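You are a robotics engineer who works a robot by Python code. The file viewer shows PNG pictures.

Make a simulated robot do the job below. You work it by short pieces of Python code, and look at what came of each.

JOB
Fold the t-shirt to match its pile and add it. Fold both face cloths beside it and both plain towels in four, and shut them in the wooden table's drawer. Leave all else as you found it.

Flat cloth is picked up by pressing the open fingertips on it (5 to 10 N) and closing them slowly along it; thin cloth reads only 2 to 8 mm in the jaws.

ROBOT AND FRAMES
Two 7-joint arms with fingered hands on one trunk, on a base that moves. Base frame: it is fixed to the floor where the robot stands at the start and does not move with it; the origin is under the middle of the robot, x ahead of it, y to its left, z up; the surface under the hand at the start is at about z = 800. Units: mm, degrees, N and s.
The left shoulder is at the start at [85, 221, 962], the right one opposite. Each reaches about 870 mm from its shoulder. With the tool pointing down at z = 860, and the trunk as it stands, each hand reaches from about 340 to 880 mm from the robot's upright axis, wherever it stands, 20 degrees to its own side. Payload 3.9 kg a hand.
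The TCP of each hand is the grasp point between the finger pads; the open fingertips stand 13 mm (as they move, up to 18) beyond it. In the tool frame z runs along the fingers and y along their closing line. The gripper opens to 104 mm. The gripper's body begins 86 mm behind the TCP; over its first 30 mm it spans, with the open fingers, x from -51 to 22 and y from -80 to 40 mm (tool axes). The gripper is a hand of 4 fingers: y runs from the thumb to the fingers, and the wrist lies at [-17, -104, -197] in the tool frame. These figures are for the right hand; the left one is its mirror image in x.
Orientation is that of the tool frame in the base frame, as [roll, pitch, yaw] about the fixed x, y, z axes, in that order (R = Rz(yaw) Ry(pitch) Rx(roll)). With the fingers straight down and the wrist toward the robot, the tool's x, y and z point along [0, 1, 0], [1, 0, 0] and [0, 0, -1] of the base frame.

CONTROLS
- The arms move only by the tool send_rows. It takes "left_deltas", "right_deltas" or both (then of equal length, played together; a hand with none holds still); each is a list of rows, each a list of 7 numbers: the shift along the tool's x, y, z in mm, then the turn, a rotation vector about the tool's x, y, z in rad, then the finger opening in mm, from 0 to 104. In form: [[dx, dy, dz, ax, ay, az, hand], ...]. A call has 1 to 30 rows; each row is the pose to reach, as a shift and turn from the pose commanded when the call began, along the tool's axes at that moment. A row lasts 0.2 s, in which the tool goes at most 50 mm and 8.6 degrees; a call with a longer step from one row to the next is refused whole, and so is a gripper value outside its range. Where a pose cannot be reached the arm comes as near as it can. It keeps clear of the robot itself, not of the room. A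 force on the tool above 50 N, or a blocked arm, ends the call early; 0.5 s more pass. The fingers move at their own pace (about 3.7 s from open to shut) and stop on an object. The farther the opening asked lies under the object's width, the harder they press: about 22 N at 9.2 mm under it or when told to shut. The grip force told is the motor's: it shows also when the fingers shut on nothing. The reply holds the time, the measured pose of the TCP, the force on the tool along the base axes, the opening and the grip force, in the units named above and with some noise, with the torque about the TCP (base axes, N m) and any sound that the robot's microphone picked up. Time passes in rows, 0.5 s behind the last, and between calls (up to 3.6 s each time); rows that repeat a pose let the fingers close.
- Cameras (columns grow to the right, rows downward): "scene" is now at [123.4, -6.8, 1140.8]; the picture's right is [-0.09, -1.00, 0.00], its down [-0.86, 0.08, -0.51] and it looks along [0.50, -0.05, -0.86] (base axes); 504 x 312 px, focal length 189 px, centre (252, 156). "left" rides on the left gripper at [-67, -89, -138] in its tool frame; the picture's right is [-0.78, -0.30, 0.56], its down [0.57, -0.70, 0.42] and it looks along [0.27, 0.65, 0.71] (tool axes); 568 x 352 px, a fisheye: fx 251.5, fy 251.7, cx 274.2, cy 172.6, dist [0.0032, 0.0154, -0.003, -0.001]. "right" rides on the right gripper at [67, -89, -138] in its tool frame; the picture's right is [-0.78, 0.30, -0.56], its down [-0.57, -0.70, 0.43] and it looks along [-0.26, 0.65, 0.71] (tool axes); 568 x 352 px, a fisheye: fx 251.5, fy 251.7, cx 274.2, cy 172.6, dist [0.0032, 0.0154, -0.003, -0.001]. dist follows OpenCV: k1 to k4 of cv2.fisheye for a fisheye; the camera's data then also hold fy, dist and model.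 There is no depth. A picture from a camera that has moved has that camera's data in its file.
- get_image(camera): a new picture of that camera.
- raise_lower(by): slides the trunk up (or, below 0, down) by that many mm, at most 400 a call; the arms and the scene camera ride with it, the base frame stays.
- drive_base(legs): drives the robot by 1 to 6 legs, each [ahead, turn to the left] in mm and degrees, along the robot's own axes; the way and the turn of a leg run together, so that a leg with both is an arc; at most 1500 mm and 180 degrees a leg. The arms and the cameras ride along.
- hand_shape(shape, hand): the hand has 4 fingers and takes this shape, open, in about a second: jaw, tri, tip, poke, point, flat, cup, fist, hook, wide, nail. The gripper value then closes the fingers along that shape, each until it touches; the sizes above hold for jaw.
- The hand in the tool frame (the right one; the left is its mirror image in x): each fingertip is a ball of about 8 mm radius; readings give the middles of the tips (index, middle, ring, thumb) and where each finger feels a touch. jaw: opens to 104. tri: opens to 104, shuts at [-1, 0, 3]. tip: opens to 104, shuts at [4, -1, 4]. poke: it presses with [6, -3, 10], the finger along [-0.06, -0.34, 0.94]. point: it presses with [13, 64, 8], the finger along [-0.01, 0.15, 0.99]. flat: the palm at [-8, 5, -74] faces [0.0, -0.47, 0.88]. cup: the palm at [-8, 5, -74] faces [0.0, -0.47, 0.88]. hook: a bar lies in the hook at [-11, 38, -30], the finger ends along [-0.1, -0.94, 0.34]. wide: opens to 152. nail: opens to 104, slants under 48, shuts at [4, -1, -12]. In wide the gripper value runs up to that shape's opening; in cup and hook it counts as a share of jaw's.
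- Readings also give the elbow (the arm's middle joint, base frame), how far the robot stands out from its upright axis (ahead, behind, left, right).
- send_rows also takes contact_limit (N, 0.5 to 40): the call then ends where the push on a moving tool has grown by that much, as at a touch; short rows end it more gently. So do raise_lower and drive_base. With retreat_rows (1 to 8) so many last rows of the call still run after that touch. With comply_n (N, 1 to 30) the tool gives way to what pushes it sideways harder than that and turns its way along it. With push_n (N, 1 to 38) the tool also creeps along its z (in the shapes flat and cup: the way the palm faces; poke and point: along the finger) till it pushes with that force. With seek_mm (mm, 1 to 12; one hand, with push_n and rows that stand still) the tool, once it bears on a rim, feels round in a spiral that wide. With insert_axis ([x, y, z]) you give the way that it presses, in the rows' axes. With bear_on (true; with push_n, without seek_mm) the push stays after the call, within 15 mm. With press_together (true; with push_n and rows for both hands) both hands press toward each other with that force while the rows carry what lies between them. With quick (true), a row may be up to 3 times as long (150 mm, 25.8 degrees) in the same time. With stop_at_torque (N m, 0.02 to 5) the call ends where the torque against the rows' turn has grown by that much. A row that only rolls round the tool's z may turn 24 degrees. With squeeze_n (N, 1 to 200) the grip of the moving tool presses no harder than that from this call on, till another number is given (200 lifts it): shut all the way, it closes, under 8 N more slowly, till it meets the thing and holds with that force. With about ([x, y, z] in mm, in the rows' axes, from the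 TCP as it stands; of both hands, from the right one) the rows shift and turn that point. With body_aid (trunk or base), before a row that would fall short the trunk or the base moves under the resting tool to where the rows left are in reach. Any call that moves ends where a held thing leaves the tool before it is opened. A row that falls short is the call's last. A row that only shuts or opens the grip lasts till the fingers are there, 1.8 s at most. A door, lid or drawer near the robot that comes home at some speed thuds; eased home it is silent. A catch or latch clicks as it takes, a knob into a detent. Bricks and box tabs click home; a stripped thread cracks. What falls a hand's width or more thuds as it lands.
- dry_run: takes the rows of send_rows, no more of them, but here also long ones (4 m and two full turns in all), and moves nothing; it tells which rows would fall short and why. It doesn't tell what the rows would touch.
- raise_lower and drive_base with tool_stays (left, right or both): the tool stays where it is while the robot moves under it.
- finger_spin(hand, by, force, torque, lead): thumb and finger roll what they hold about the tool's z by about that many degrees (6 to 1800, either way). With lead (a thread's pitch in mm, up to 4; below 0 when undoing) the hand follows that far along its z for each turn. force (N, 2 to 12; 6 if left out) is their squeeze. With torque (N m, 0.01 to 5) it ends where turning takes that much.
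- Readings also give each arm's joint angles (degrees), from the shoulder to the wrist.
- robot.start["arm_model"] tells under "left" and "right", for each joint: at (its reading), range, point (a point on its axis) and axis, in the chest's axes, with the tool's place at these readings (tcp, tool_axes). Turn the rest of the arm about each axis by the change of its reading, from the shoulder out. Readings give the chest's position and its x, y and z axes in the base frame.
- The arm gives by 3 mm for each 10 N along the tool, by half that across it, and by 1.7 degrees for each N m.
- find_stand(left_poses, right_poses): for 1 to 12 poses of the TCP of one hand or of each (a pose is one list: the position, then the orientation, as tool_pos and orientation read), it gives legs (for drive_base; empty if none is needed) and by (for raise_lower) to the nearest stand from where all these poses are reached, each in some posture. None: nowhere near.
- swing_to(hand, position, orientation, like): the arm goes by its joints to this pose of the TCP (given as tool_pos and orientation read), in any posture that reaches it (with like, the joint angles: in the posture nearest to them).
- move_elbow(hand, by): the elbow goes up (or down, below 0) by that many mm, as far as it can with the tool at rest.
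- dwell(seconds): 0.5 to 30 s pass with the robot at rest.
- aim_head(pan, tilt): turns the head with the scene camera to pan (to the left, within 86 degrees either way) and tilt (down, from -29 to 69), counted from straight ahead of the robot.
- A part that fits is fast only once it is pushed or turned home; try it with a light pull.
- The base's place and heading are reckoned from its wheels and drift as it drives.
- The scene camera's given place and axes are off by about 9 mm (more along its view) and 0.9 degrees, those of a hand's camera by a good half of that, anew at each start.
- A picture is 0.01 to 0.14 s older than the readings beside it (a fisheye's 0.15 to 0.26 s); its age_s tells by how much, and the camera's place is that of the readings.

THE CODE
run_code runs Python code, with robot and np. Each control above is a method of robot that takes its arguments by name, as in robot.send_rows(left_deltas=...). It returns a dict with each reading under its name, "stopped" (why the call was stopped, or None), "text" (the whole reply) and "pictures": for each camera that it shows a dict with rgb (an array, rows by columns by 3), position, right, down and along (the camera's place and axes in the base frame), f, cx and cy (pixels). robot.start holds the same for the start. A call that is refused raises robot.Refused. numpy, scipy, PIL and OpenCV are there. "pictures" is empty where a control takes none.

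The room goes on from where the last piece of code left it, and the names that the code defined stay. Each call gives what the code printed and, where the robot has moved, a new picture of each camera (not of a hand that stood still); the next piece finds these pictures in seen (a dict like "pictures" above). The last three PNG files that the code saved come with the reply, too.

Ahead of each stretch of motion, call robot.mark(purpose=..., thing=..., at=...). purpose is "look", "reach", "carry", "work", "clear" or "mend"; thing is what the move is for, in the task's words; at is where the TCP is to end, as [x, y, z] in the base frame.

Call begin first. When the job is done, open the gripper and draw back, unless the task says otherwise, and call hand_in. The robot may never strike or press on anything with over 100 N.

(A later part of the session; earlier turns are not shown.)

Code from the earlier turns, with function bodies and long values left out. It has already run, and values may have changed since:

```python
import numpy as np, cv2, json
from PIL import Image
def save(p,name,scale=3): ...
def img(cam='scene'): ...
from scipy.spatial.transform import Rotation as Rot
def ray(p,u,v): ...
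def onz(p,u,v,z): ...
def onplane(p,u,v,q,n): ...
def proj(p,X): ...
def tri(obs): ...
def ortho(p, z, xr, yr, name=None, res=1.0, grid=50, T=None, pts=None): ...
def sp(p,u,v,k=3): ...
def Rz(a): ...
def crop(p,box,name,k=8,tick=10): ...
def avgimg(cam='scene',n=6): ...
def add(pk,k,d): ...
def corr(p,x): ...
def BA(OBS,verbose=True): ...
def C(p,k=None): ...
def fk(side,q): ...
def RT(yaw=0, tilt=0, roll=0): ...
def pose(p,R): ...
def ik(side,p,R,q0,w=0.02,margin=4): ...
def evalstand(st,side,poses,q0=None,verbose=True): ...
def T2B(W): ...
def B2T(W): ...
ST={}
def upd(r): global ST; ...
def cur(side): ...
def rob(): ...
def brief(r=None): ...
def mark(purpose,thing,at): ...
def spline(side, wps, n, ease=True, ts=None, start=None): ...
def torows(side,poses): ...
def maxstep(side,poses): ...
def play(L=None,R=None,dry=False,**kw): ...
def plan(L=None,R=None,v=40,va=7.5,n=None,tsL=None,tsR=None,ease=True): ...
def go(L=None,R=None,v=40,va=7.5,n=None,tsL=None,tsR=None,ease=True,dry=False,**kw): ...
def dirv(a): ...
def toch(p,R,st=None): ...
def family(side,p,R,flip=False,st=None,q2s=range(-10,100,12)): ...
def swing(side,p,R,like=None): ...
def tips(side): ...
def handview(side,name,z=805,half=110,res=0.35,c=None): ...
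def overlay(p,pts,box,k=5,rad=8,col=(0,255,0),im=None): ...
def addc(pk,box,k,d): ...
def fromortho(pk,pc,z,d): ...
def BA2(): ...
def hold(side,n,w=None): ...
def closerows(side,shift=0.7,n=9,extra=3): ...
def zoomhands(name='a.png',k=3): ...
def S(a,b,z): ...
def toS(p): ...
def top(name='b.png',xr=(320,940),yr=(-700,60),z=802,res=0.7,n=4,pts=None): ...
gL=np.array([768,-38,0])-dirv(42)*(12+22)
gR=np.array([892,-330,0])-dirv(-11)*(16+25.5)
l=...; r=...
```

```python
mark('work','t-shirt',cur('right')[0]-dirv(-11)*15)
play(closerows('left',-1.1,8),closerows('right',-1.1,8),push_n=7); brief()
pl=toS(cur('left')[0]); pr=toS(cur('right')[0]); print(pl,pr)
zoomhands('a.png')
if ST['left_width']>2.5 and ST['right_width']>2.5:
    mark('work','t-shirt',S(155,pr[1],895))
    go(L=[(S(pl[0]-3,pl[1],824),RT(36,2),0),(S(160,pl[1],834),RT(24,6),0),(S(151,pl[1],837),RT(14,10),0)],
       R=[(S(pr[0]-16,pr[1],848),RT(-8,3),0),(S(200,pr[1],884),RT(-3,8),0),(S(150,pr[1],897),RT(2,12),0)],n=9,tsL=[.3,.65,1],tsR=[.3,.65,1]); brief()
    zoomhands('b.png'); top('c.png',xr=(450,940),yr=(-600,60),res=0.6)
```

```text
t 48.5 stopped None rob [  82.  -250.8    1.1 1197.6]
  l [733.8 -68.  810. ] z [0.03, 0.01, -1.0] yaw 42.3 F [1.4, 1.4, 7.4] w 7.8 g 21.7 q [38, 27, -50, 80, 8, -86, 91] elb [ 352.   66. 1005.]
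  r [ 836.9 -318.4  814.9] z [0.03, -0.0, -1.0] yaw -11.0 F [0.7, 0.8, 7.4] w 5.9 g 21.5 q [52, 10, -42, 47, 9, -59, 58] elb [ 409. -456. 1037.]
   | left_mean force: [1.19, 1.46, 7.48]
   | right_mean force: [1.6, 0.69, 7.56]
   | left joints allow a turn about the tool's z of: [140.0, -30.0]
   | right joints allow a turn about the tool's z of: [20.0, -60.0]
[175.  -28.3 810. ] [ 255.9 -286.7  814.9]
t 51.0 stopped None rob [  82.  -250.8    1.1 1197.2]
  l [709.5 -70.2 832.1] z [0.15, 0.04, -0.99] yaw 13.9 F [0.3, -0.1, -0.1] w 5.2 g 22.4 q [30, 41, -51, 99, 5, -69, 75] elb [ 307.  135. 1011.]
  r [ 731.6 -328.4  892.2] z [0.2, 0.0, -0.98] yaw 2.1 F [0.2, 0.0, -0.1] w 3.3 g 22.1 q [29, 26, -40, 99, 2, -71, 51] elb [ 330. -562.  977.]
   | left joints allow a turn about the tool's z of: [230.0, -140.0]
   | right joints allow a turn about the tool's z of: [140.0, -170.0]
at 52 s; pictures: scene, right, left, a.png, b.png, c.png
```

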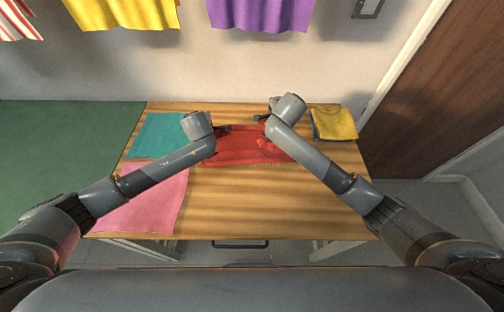

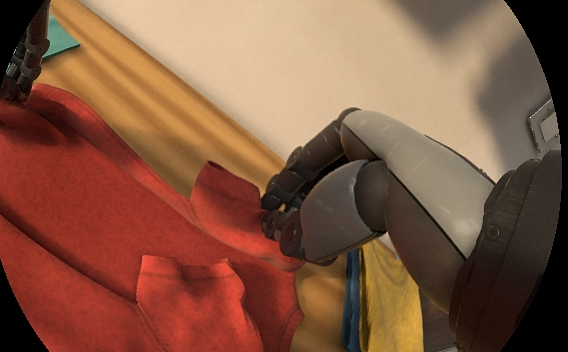

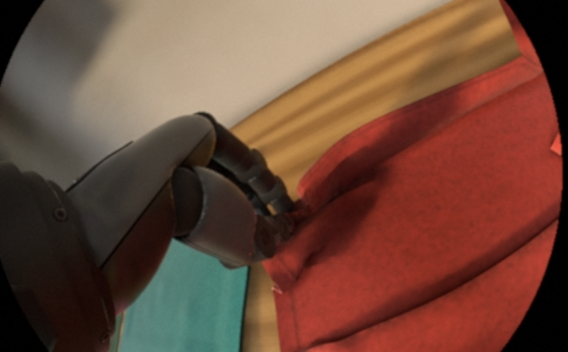

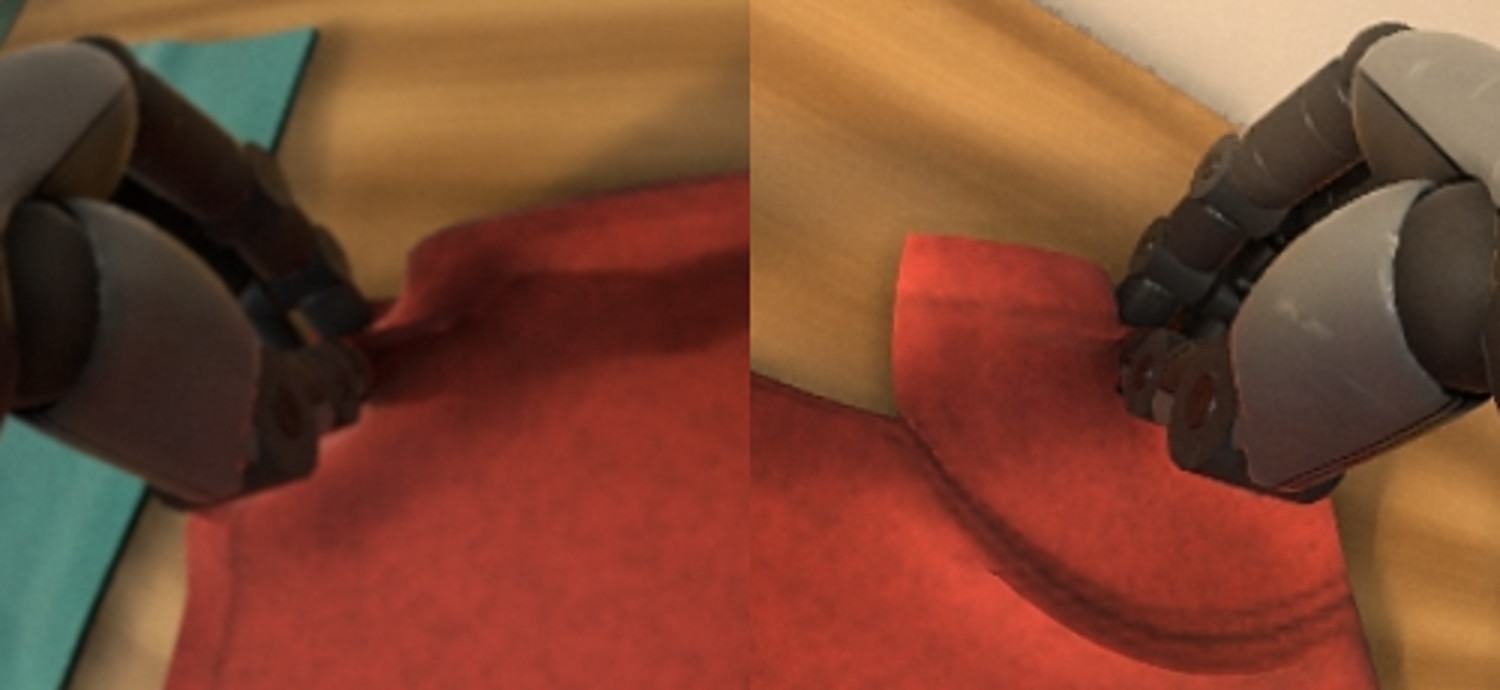

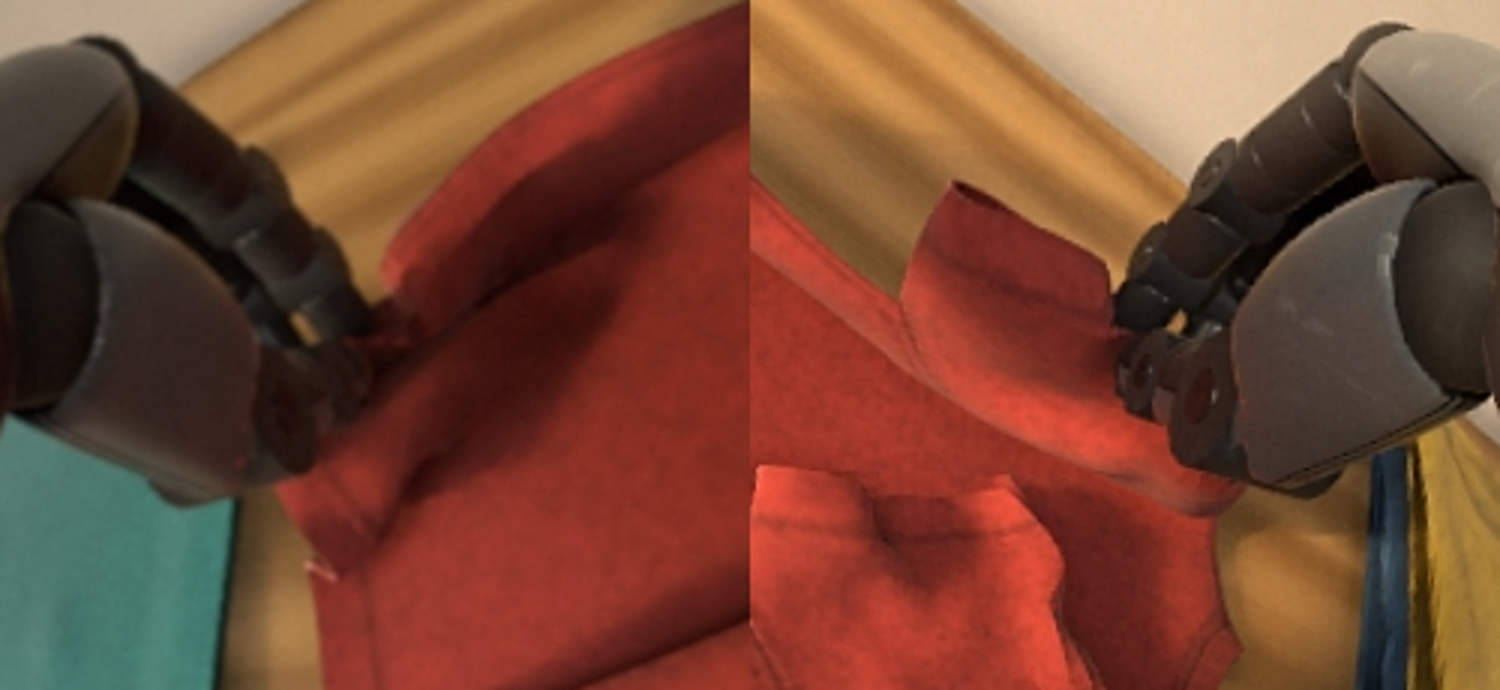

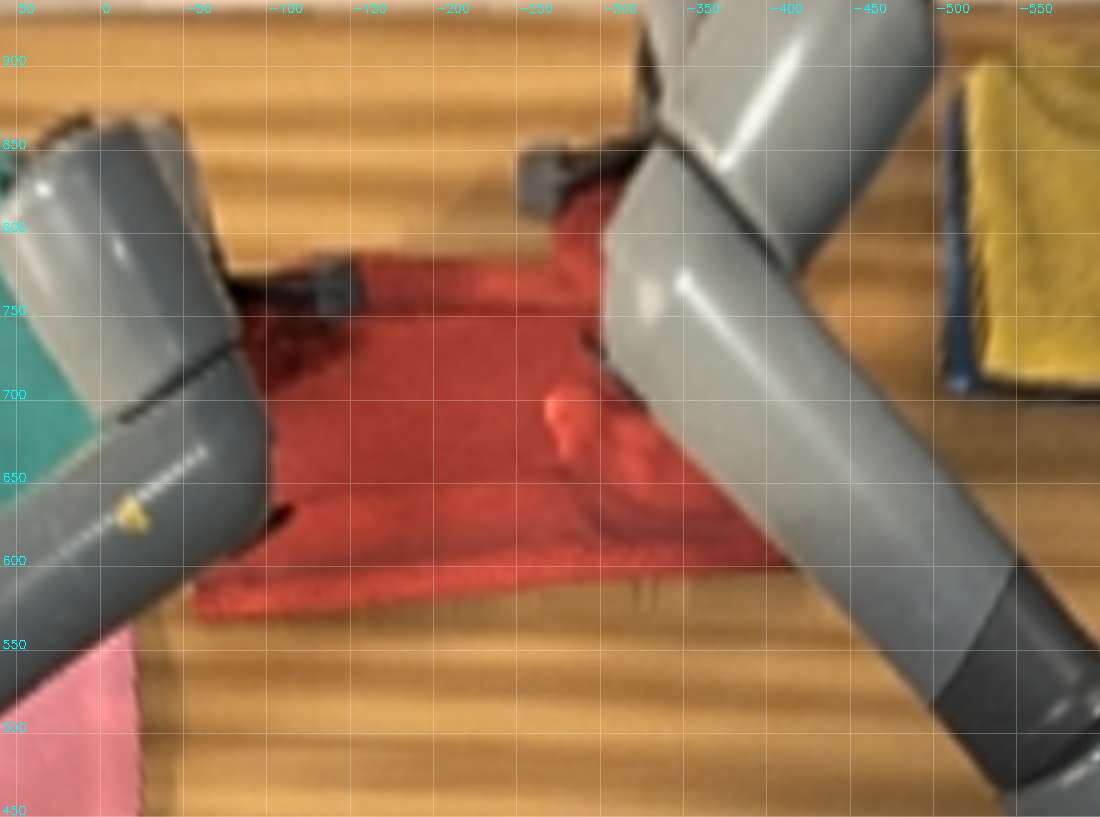

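```python
SO=np.array([565,-55,0])
def cmd(side):
    p,R=cur(side); F=np.array(ST[side+'_contact_force'])
    if F[2]>3: p=p-np.array([0,0,0.55*F[2]])
    return p,R
def torows(side,poses):
    p0,R0=cmd(side) if COMP[0] else cur(side)
    return [[float(a) for a in np.r_[R0.T@(np.array(p,float)-p0),Rot.from_matrix(R0.T@R).as_rotvec(),np.clip(w,0,152)]] for p,R,w in poses]
COMP=[False]
pl=toS(cur('left')[0]); pr=toS(cur('right')[0]); print(pl,pr)
mark('work','t-shirt',S(88,pr[1],838))
go(L=[(S(144,-27,850),RT(8,16),0),(S(130,-27,846),RT(2,24),0),(S(120,-27,832),RT(-4,28),0)],
   R=[(S(125,pr[1],886),RT(4,18),0),(S(102,pr[1],864),RT(6,24),0),(S(88,pr[1],840),RT(8,28),0)],n=9,tsL=[.35,.7,1],tsR=[.35,.7,1]); brief()
zoomhands('b.png'); top('c.png',xr=(450,940),yr=(-600,60),res=0.6);
```

```text
[142.7 -27.8 832.1] [ 142.2 -286.9  892.2]
t 55.1 stopped None rob [  82.  -250.8    1.1 1197.7]
  l [686.7 -71.2 832.2] z [0.47, -0.03, -0.88] yaw -4.4 F [0.2, 0.0, -0.1] w 5.2 g 22.3 q [17, 50, -52, 103, -25, -41, 85] elb [ 241.  178. 1011.]
  r [ 677.1 -332.6  839.6] z [0.46, 0.07, -0.88] yaw 7.8 F [0.4, -0.1, -0.3] w 3.3 g 22.5 q [9, 29, -42, 104, -26, -46, 63] elb [ 230. -593.  943.]
   | left joints allow a turn about the tool's z of: [340.0, -160.0]
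   | right joints allow a turn about the tool's z of: [70.0, -350.0]
at 56 s; pictures: scene, right, left, b.png, c.png
```

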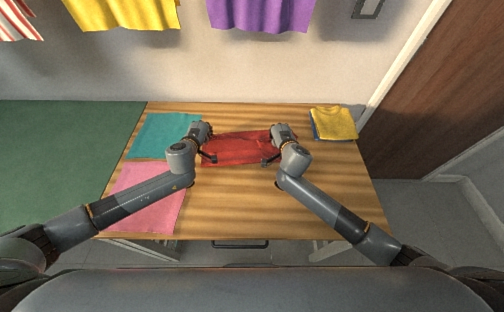

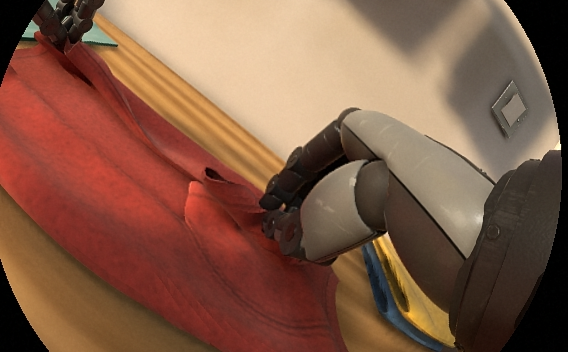

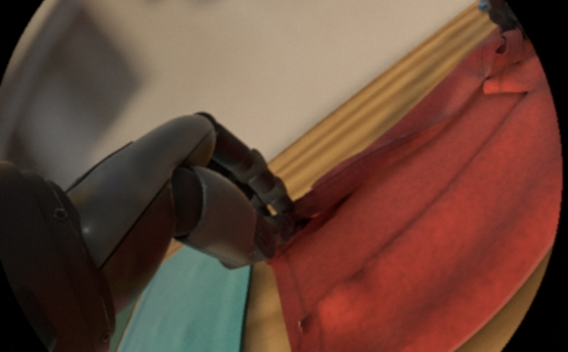

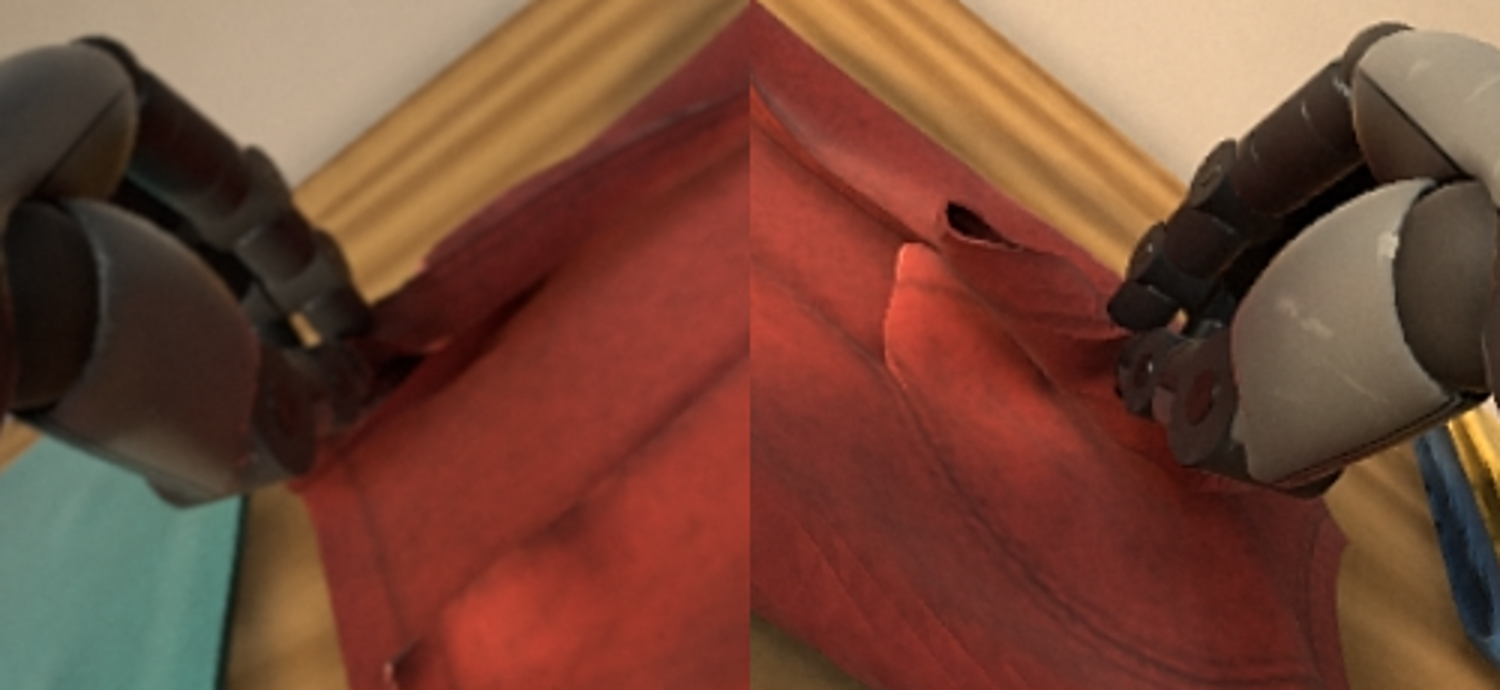

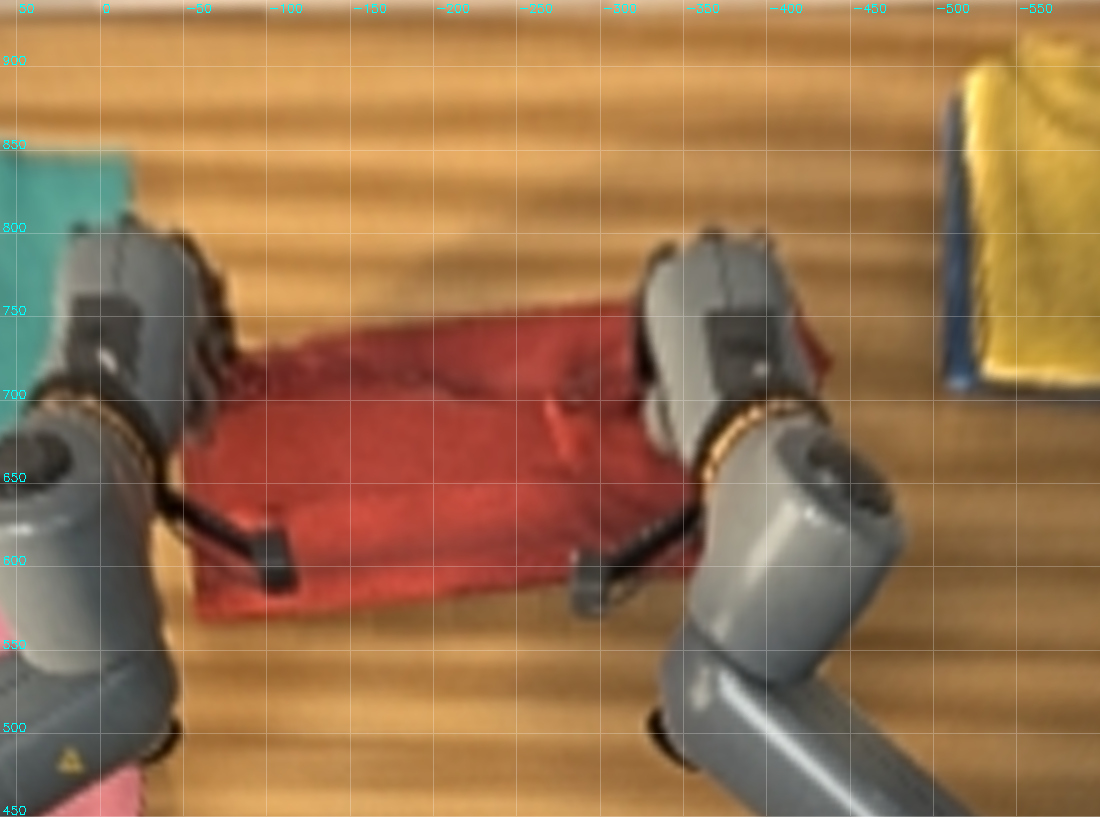

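```python
mark('work','t-shirt',S(5,pr[1],845))
go(L=[(S(110,-27,828),RT(-4,18),10),(S(98,-27,824),RT(-2,4),26),(S(78,-25,822),RT(0,-4),26),(S(58,-22,823),RT(0,-4),26),(S(45,-18,842),RT(-4,-4),26)],
   R=[(S(80,pr[1],837),RT(8,18),10),(S(66,pr[1],834),RT(8,4),26),(S(40,pr[1],832),RT(8,-4),26),(S(5,pr[1],832),RT(8,-4),26),(S(-12,pr[1],852),RT(8,-4),26)],n=14,tsL=[.15,.35,.55,.8,1],tsR=[.15,.35,.55,.8,1]); brief()
zoomhands('b.png'); top('c.png',xr=(450,940),yr=(-600,60),res=0.6,z=808);
```

```text
t 58.9 stopped None rob [  82.  -250.8    1.1 1198.4]
  l [612.  -70.1 842.8] z [-0.07, 0.0, -1.0] yaw -3.9 F [0.1, 0.5, -0.3] w 25.9 g 0.0 q [30, 61, -56, 120, 29, -65, 64] elb [ 282.  205. 1078.]
  r [ 578.6 -342.3  851.6] z [-0.06, -0.01, -1.0] yaw 8.3 F [-0.1, -0.1, -0.1] w 24.8 g 0.0 q [15, 35, -43, 123, 12, -83, 49] elb [ 258. -617.  966.]
   | left joints allow a turn about the tool's z of: [220.0, -110.0]
   | right joints allow a turn about the tool's z of: [60.0, -240.0]
at 59 s; pictures: scene, right, left, b.png, c.png
```

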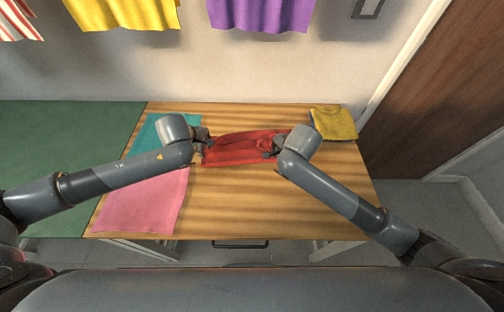

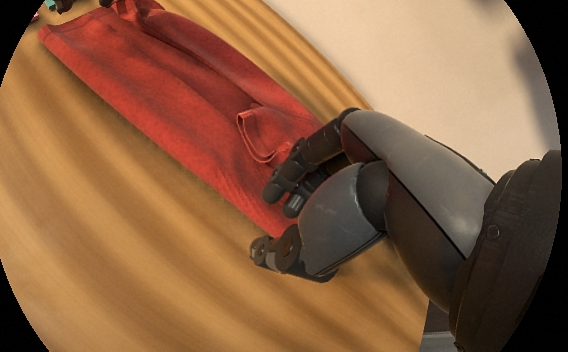

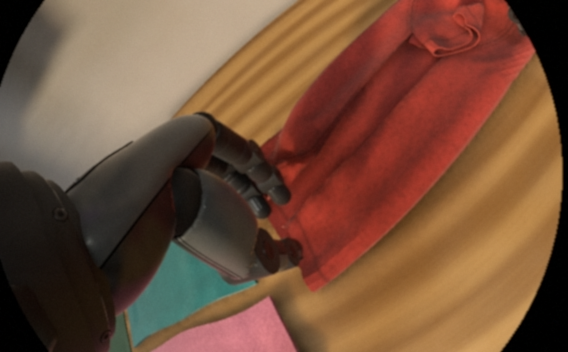

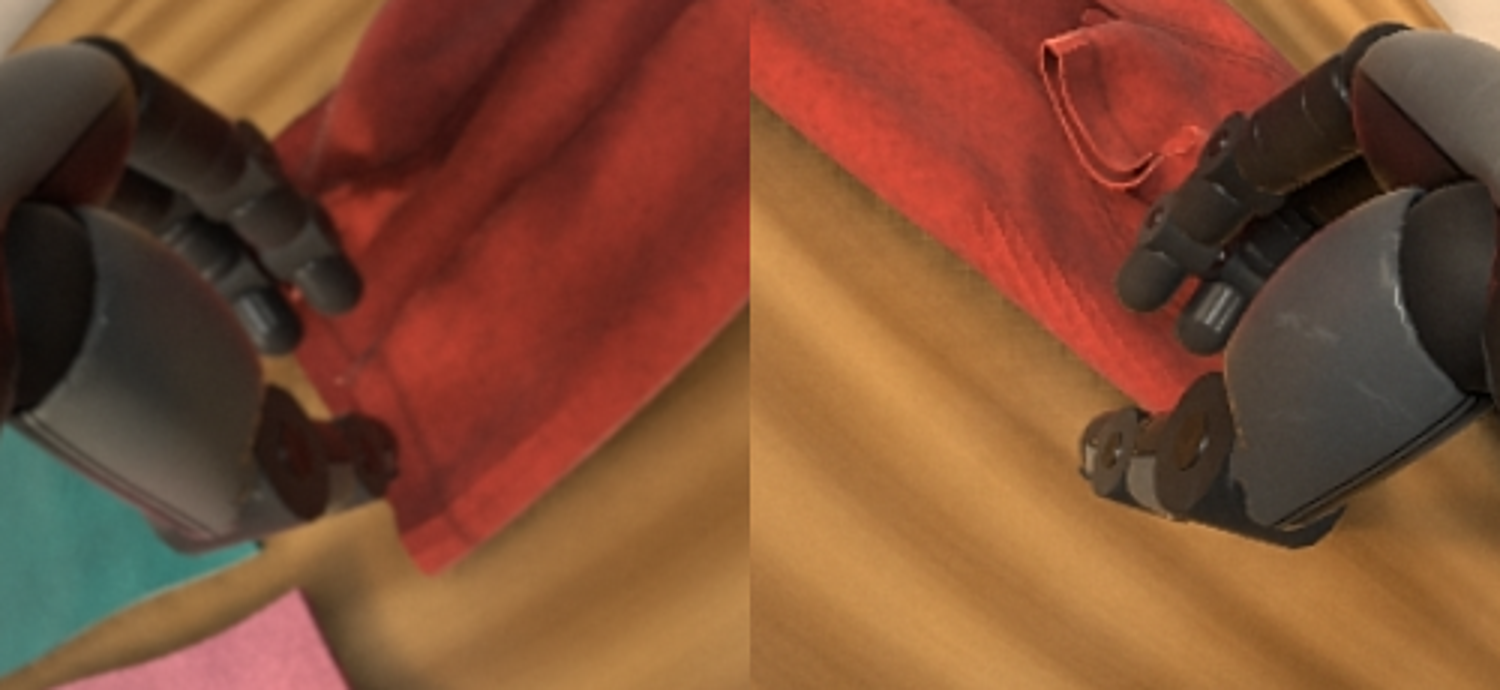

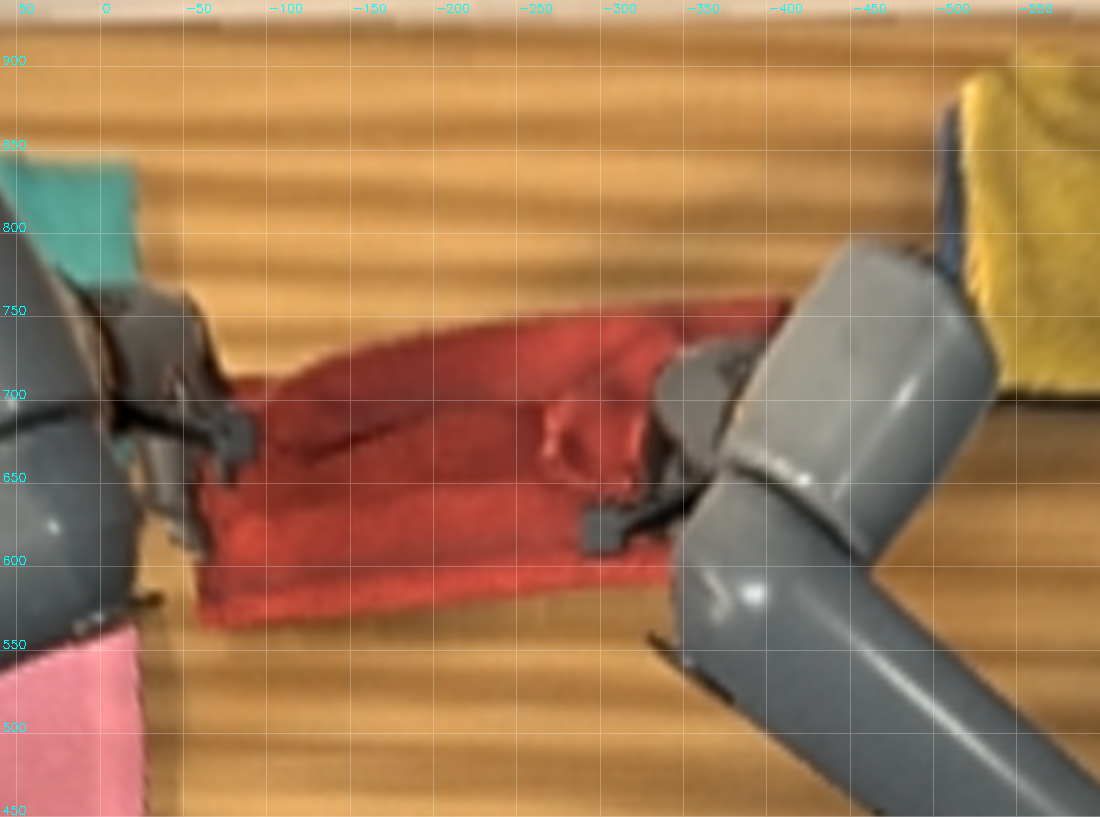

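```python
pl_=avgimg('left',4); pr_=avgimg('right',4)
def enh(a,g=1.6):
    return (np.clip((a/255.)**(1/1.2)*g,0,1)*255).astype(np.uint8)
def cropE(p,box,name,k=6,g=1.5):
    q=dict(p); q['rgb']=enh(p['rgb'],g); crop(q,box,name,k,20)
cropE(pl_,(240,0,540,300),'a.png',4)
cropE(pr_,(30,0,330,200),'b.png',5,1.2)
ortho(C(pl_,'l'),810,(530,800),(-450,0),'c.png',T=T2B,res=0.35);
```

```text
at 59 s; pictures: a.png, b.png, c.png
```

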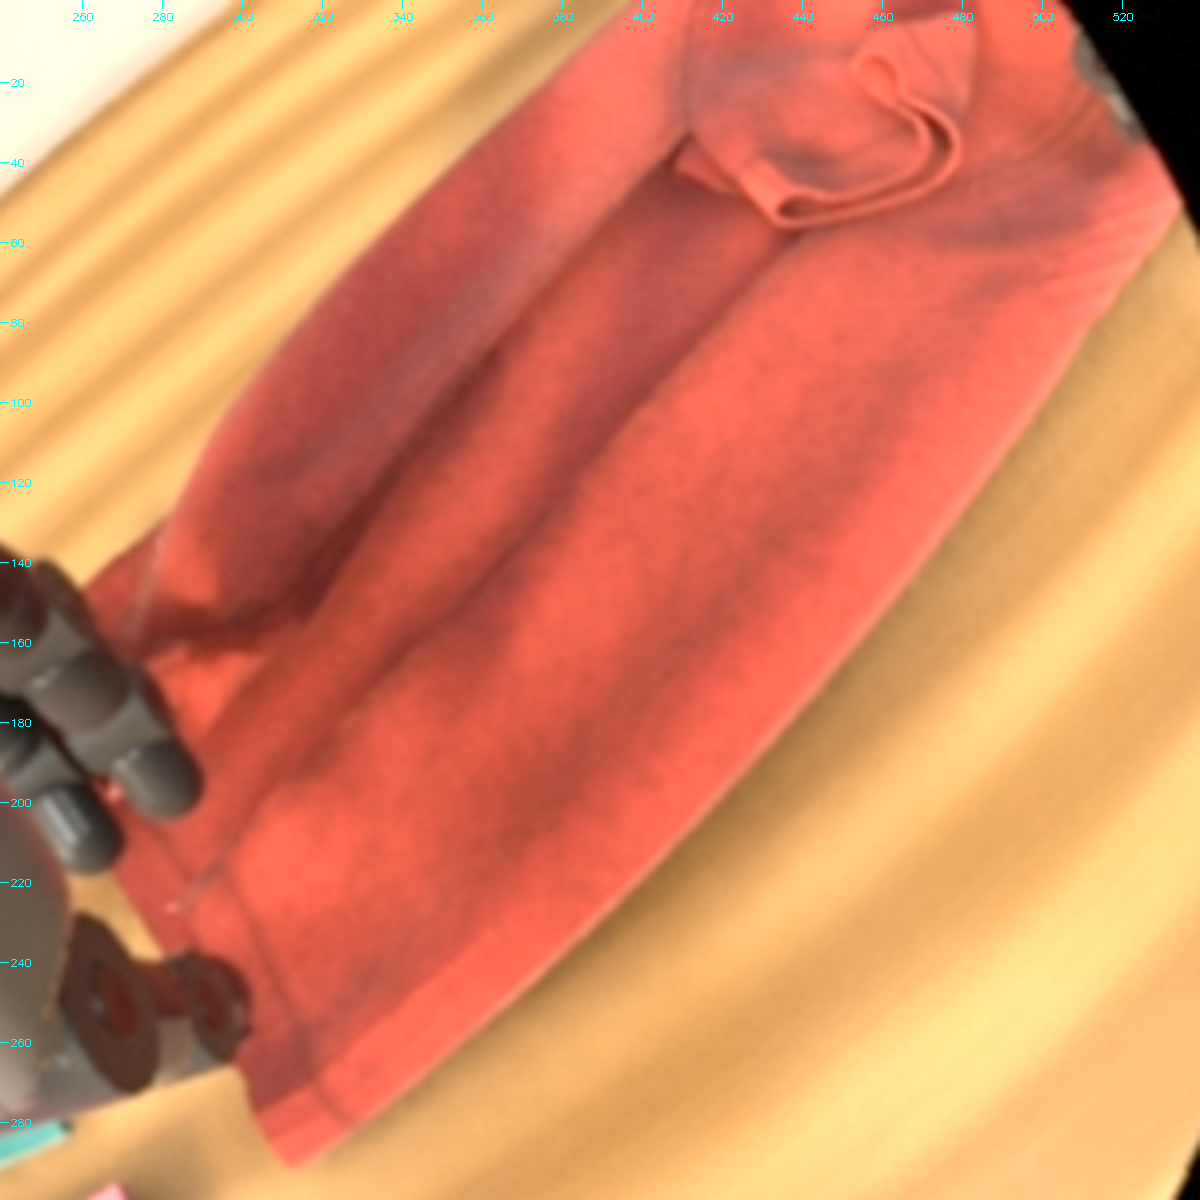

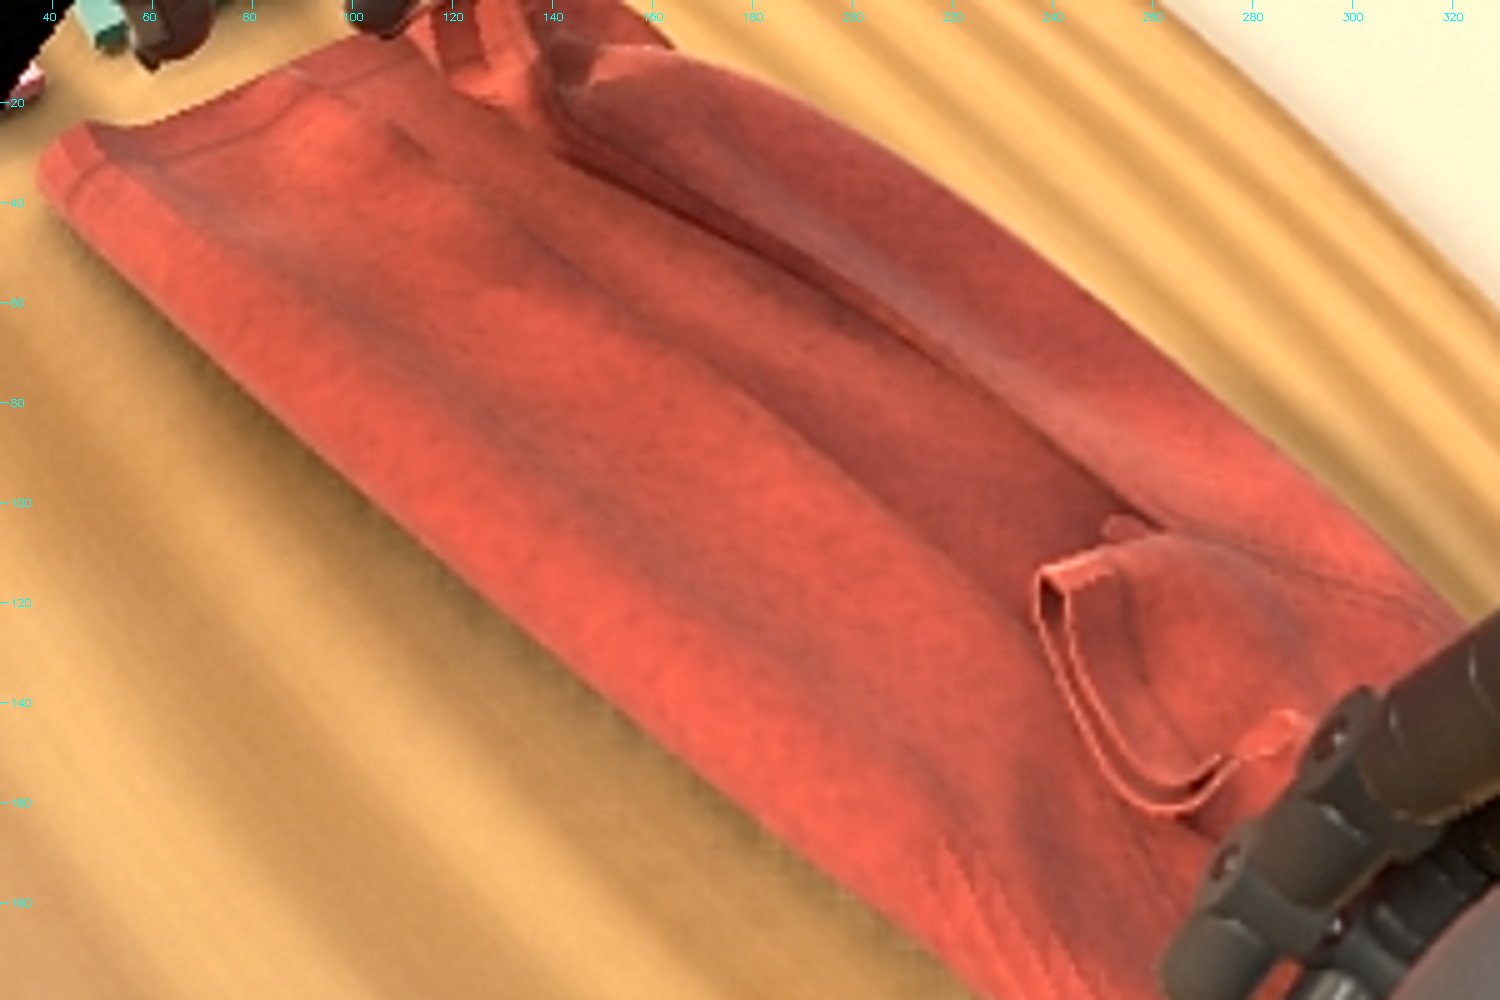

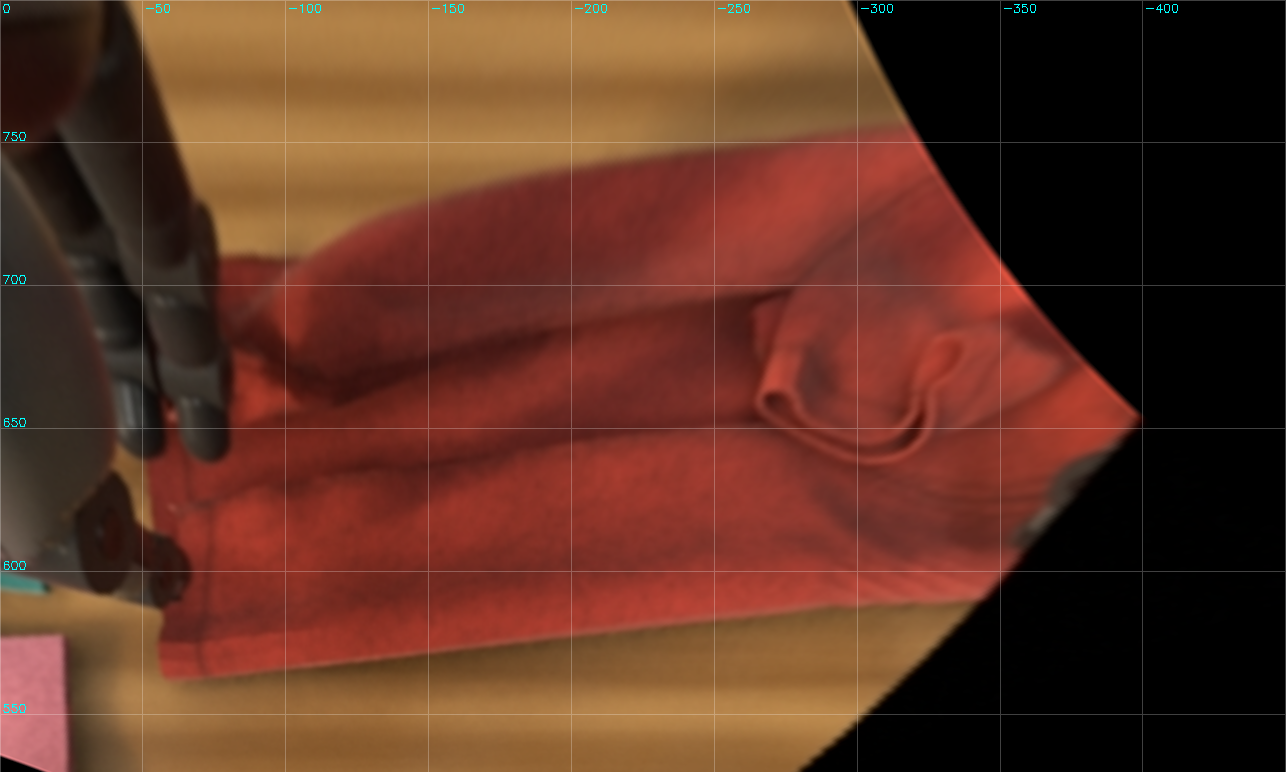

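```python
Lc=C(pl_,'l');Rc=C(pr_,'r')
for n,a,b in [('cuff low corner',(434,53),(238,115)),('tip',(457,14),(289,142)),('cuff mid',(475,42),(262,161)),('armpit',(412,33),(262,105)),('hem crease',(272,165),(139,14)),('hem near fold',(311,290),(37,34)),('bulge',(283,135),(152,10))]:
    q,e=tri([(Lc,*a),(Rc,*b)]); print(n,B2T(q),e)
```

```text
cuff low corner [ 663.7 -268.4  810.6] [2.4, 2.4]
tip [ 673.7 -322.9  822.1] [2.7, 2.7]
cuff mid [ 647.4 -316.1  803.8] [2.8, 2.8]
armpit [ 700.2 -277.5  810.6] [1.7, 1.7]
hem crease [702.1 -71.9 786.4] [0.8, 0.8]
hem near fold [567.5 -55.3 804.7] [2.1, 2.1]
bulge [ 692.3 -104.3  817.5] [1.5, 1.5]
at 59 s; pictures: none, as the robot has not moved
```

```python
mark('mend','t-shirt',[680,-325,850])
go(L=[([650,-68,858],RT(0,-4),26),([712,-72,856],RT(8,-4),26)],R=[([630,-335,860],RT(8,-4),26),([678,-326,852],RT(10,-4),26)],n=6); brief()
zoomhands('b.png')
Image.fromarray(enh(np.hstack([handview('left',None,808,c=[670,-90]),handview('right',None,812,c=[670,-320])]),1.3)).save('a.png')
```

```text
t 60.6 stopped None rob [  82.  -250.8    1.1 1198.2]
  l [711.8 -72.7 856.2] z [-0.07, -0.01, -1.0] yaw 8.0 F [-0.3, 0.0, 0.0] w 25.9 g 0.0 q [43, 48, -56, 99, 32, -70, 67] elb [ 347.  152. 1070.]
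  r [ 677.7 -325.9  851.9] z [-0.07, -0.01, -1.0] yaw 9.8 F [-0.2, -0.2, 0.3] w 24.8 g 0.0 q [29, 29, -41, 102, 20, -78, 43] elb [ 329. -577.  983.]
   | left joints allow a turn about the tool's z of: [120.0, -110.0]
   | right joints allow a turn about the tool's z of: [70.0, -130.0]
at 61 s; pictures: scene, right, left, b.png, a.png
```

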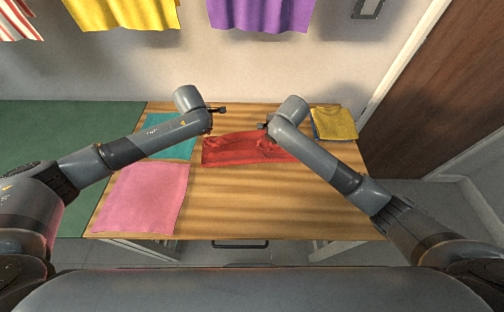

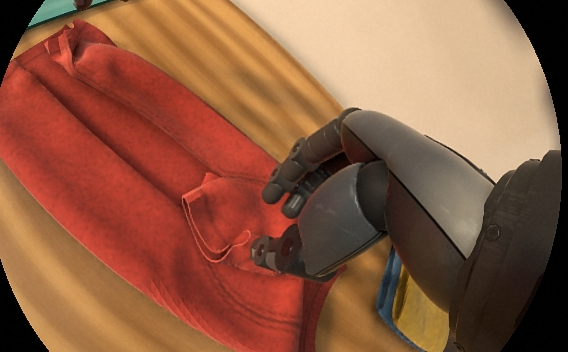

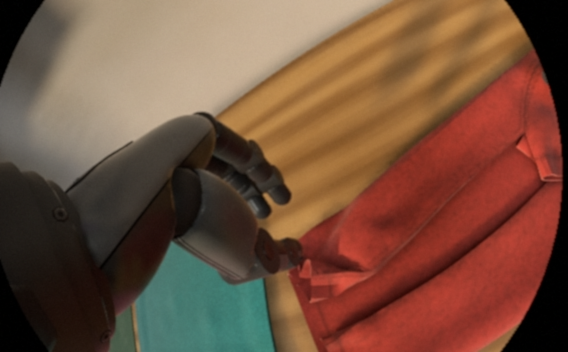

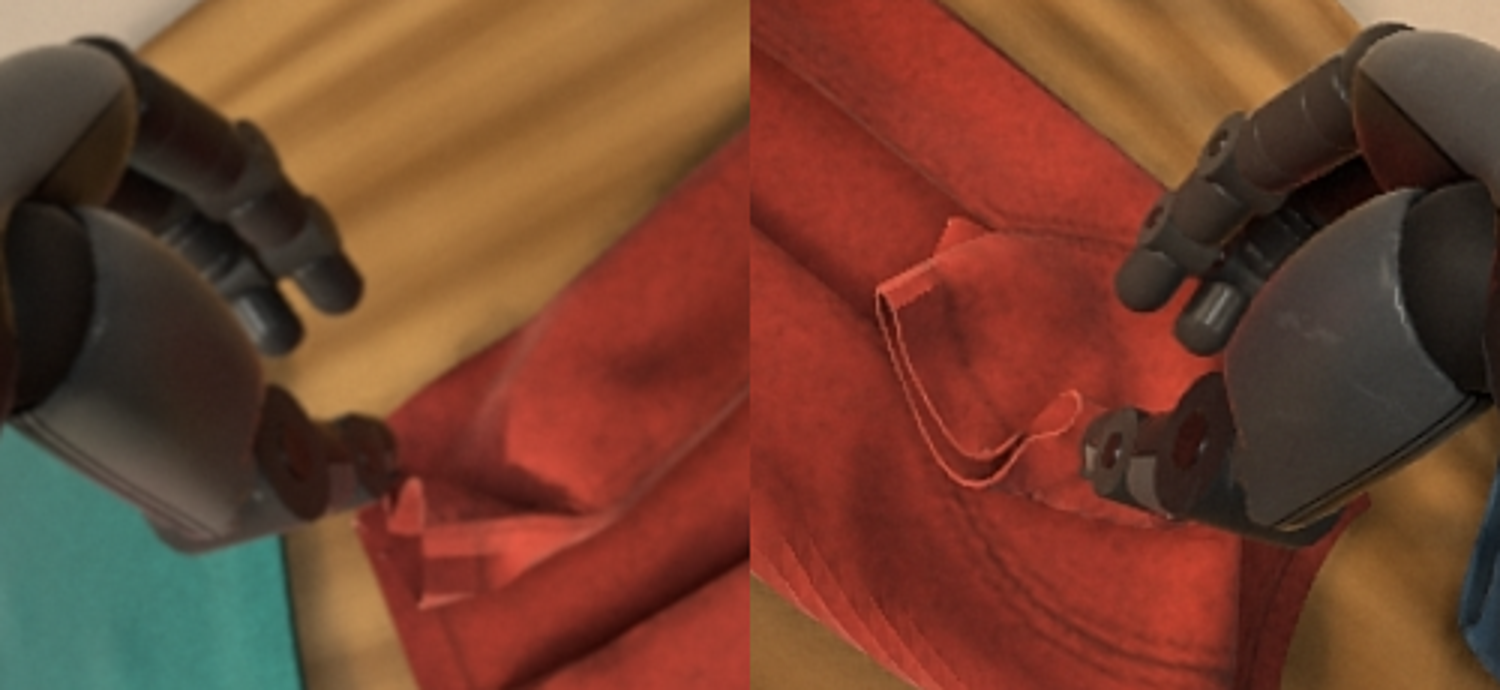

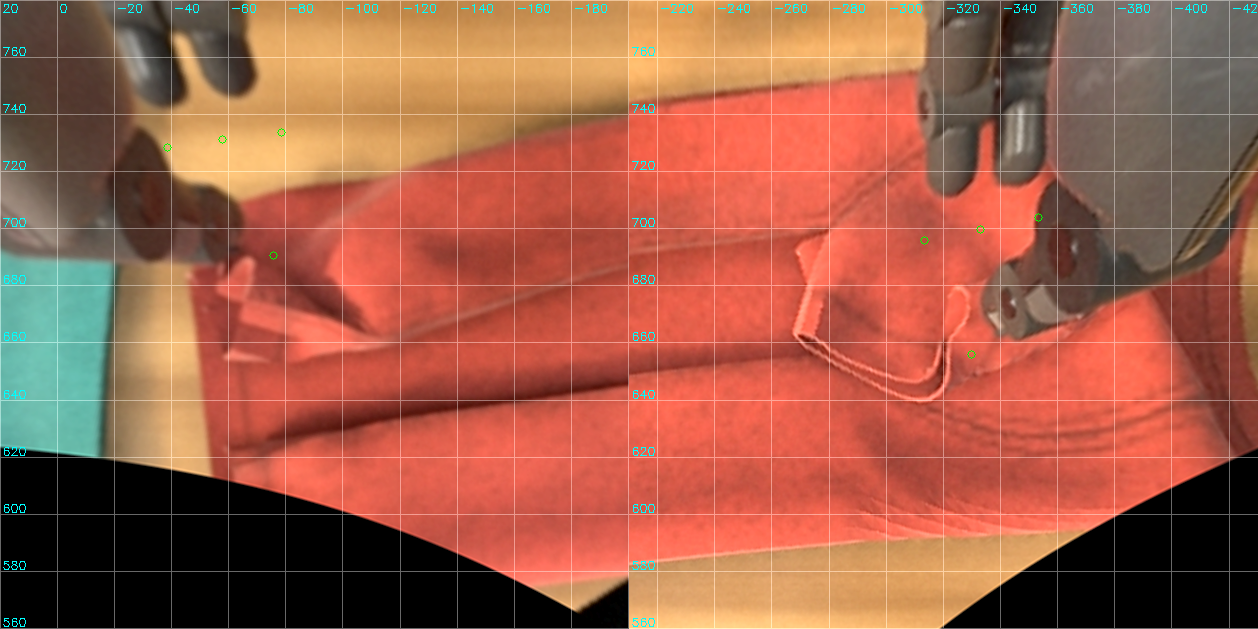

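```python
d=dirv(27); f0=np.array([697,-321,0.])
def tc(k,z): return f0-d*(20+k)+[0,0,z]
mark('mend','t-shirt',tc(95,845))
go(R=[(tc(-2,836),RT(27,-10),26),(tc(8,828),RT(27,-10),26),(tc(45,827),RT(27,-10),26),(tc(82,827),RT(27,-10),26),(tc(96,850),RT(32,-8),26)],n=13,tsR=[.18,.33,.58,.82,1]); brief()
zoomhands('b.png'); top('c.png',xr=(450,940),yr=(-600,60),res=0.6,z=808);
```

```text
t 63.6 stopped None rob [  82.  -250.8    1.1 1197.6]
  l [711.8 -72.4 855.9] z [-0.07, -0.01, -1.0] yaw 7.9 F [-0.2, -0.1, -0.1] w 25.9 g 0.0 q [43, 48, -56, 99, 32, -70, 67] elb [ 347.  152. 1069.]
  r [ 593.9 -374.4  850.1] z [-0.12, -0.07, -0.99] yaw 32.0 F [-0.1, -0.2, -0.3] w 25.2 g 0.1 q [18, 44, -36, 120, 36, -75, 22] elb [ 274. -651.  999.]
   | right joints allow a turn about the tool's z of: [90.0, -200.0]
at 64 s; pictures: scene, right, b.png, c.png
```

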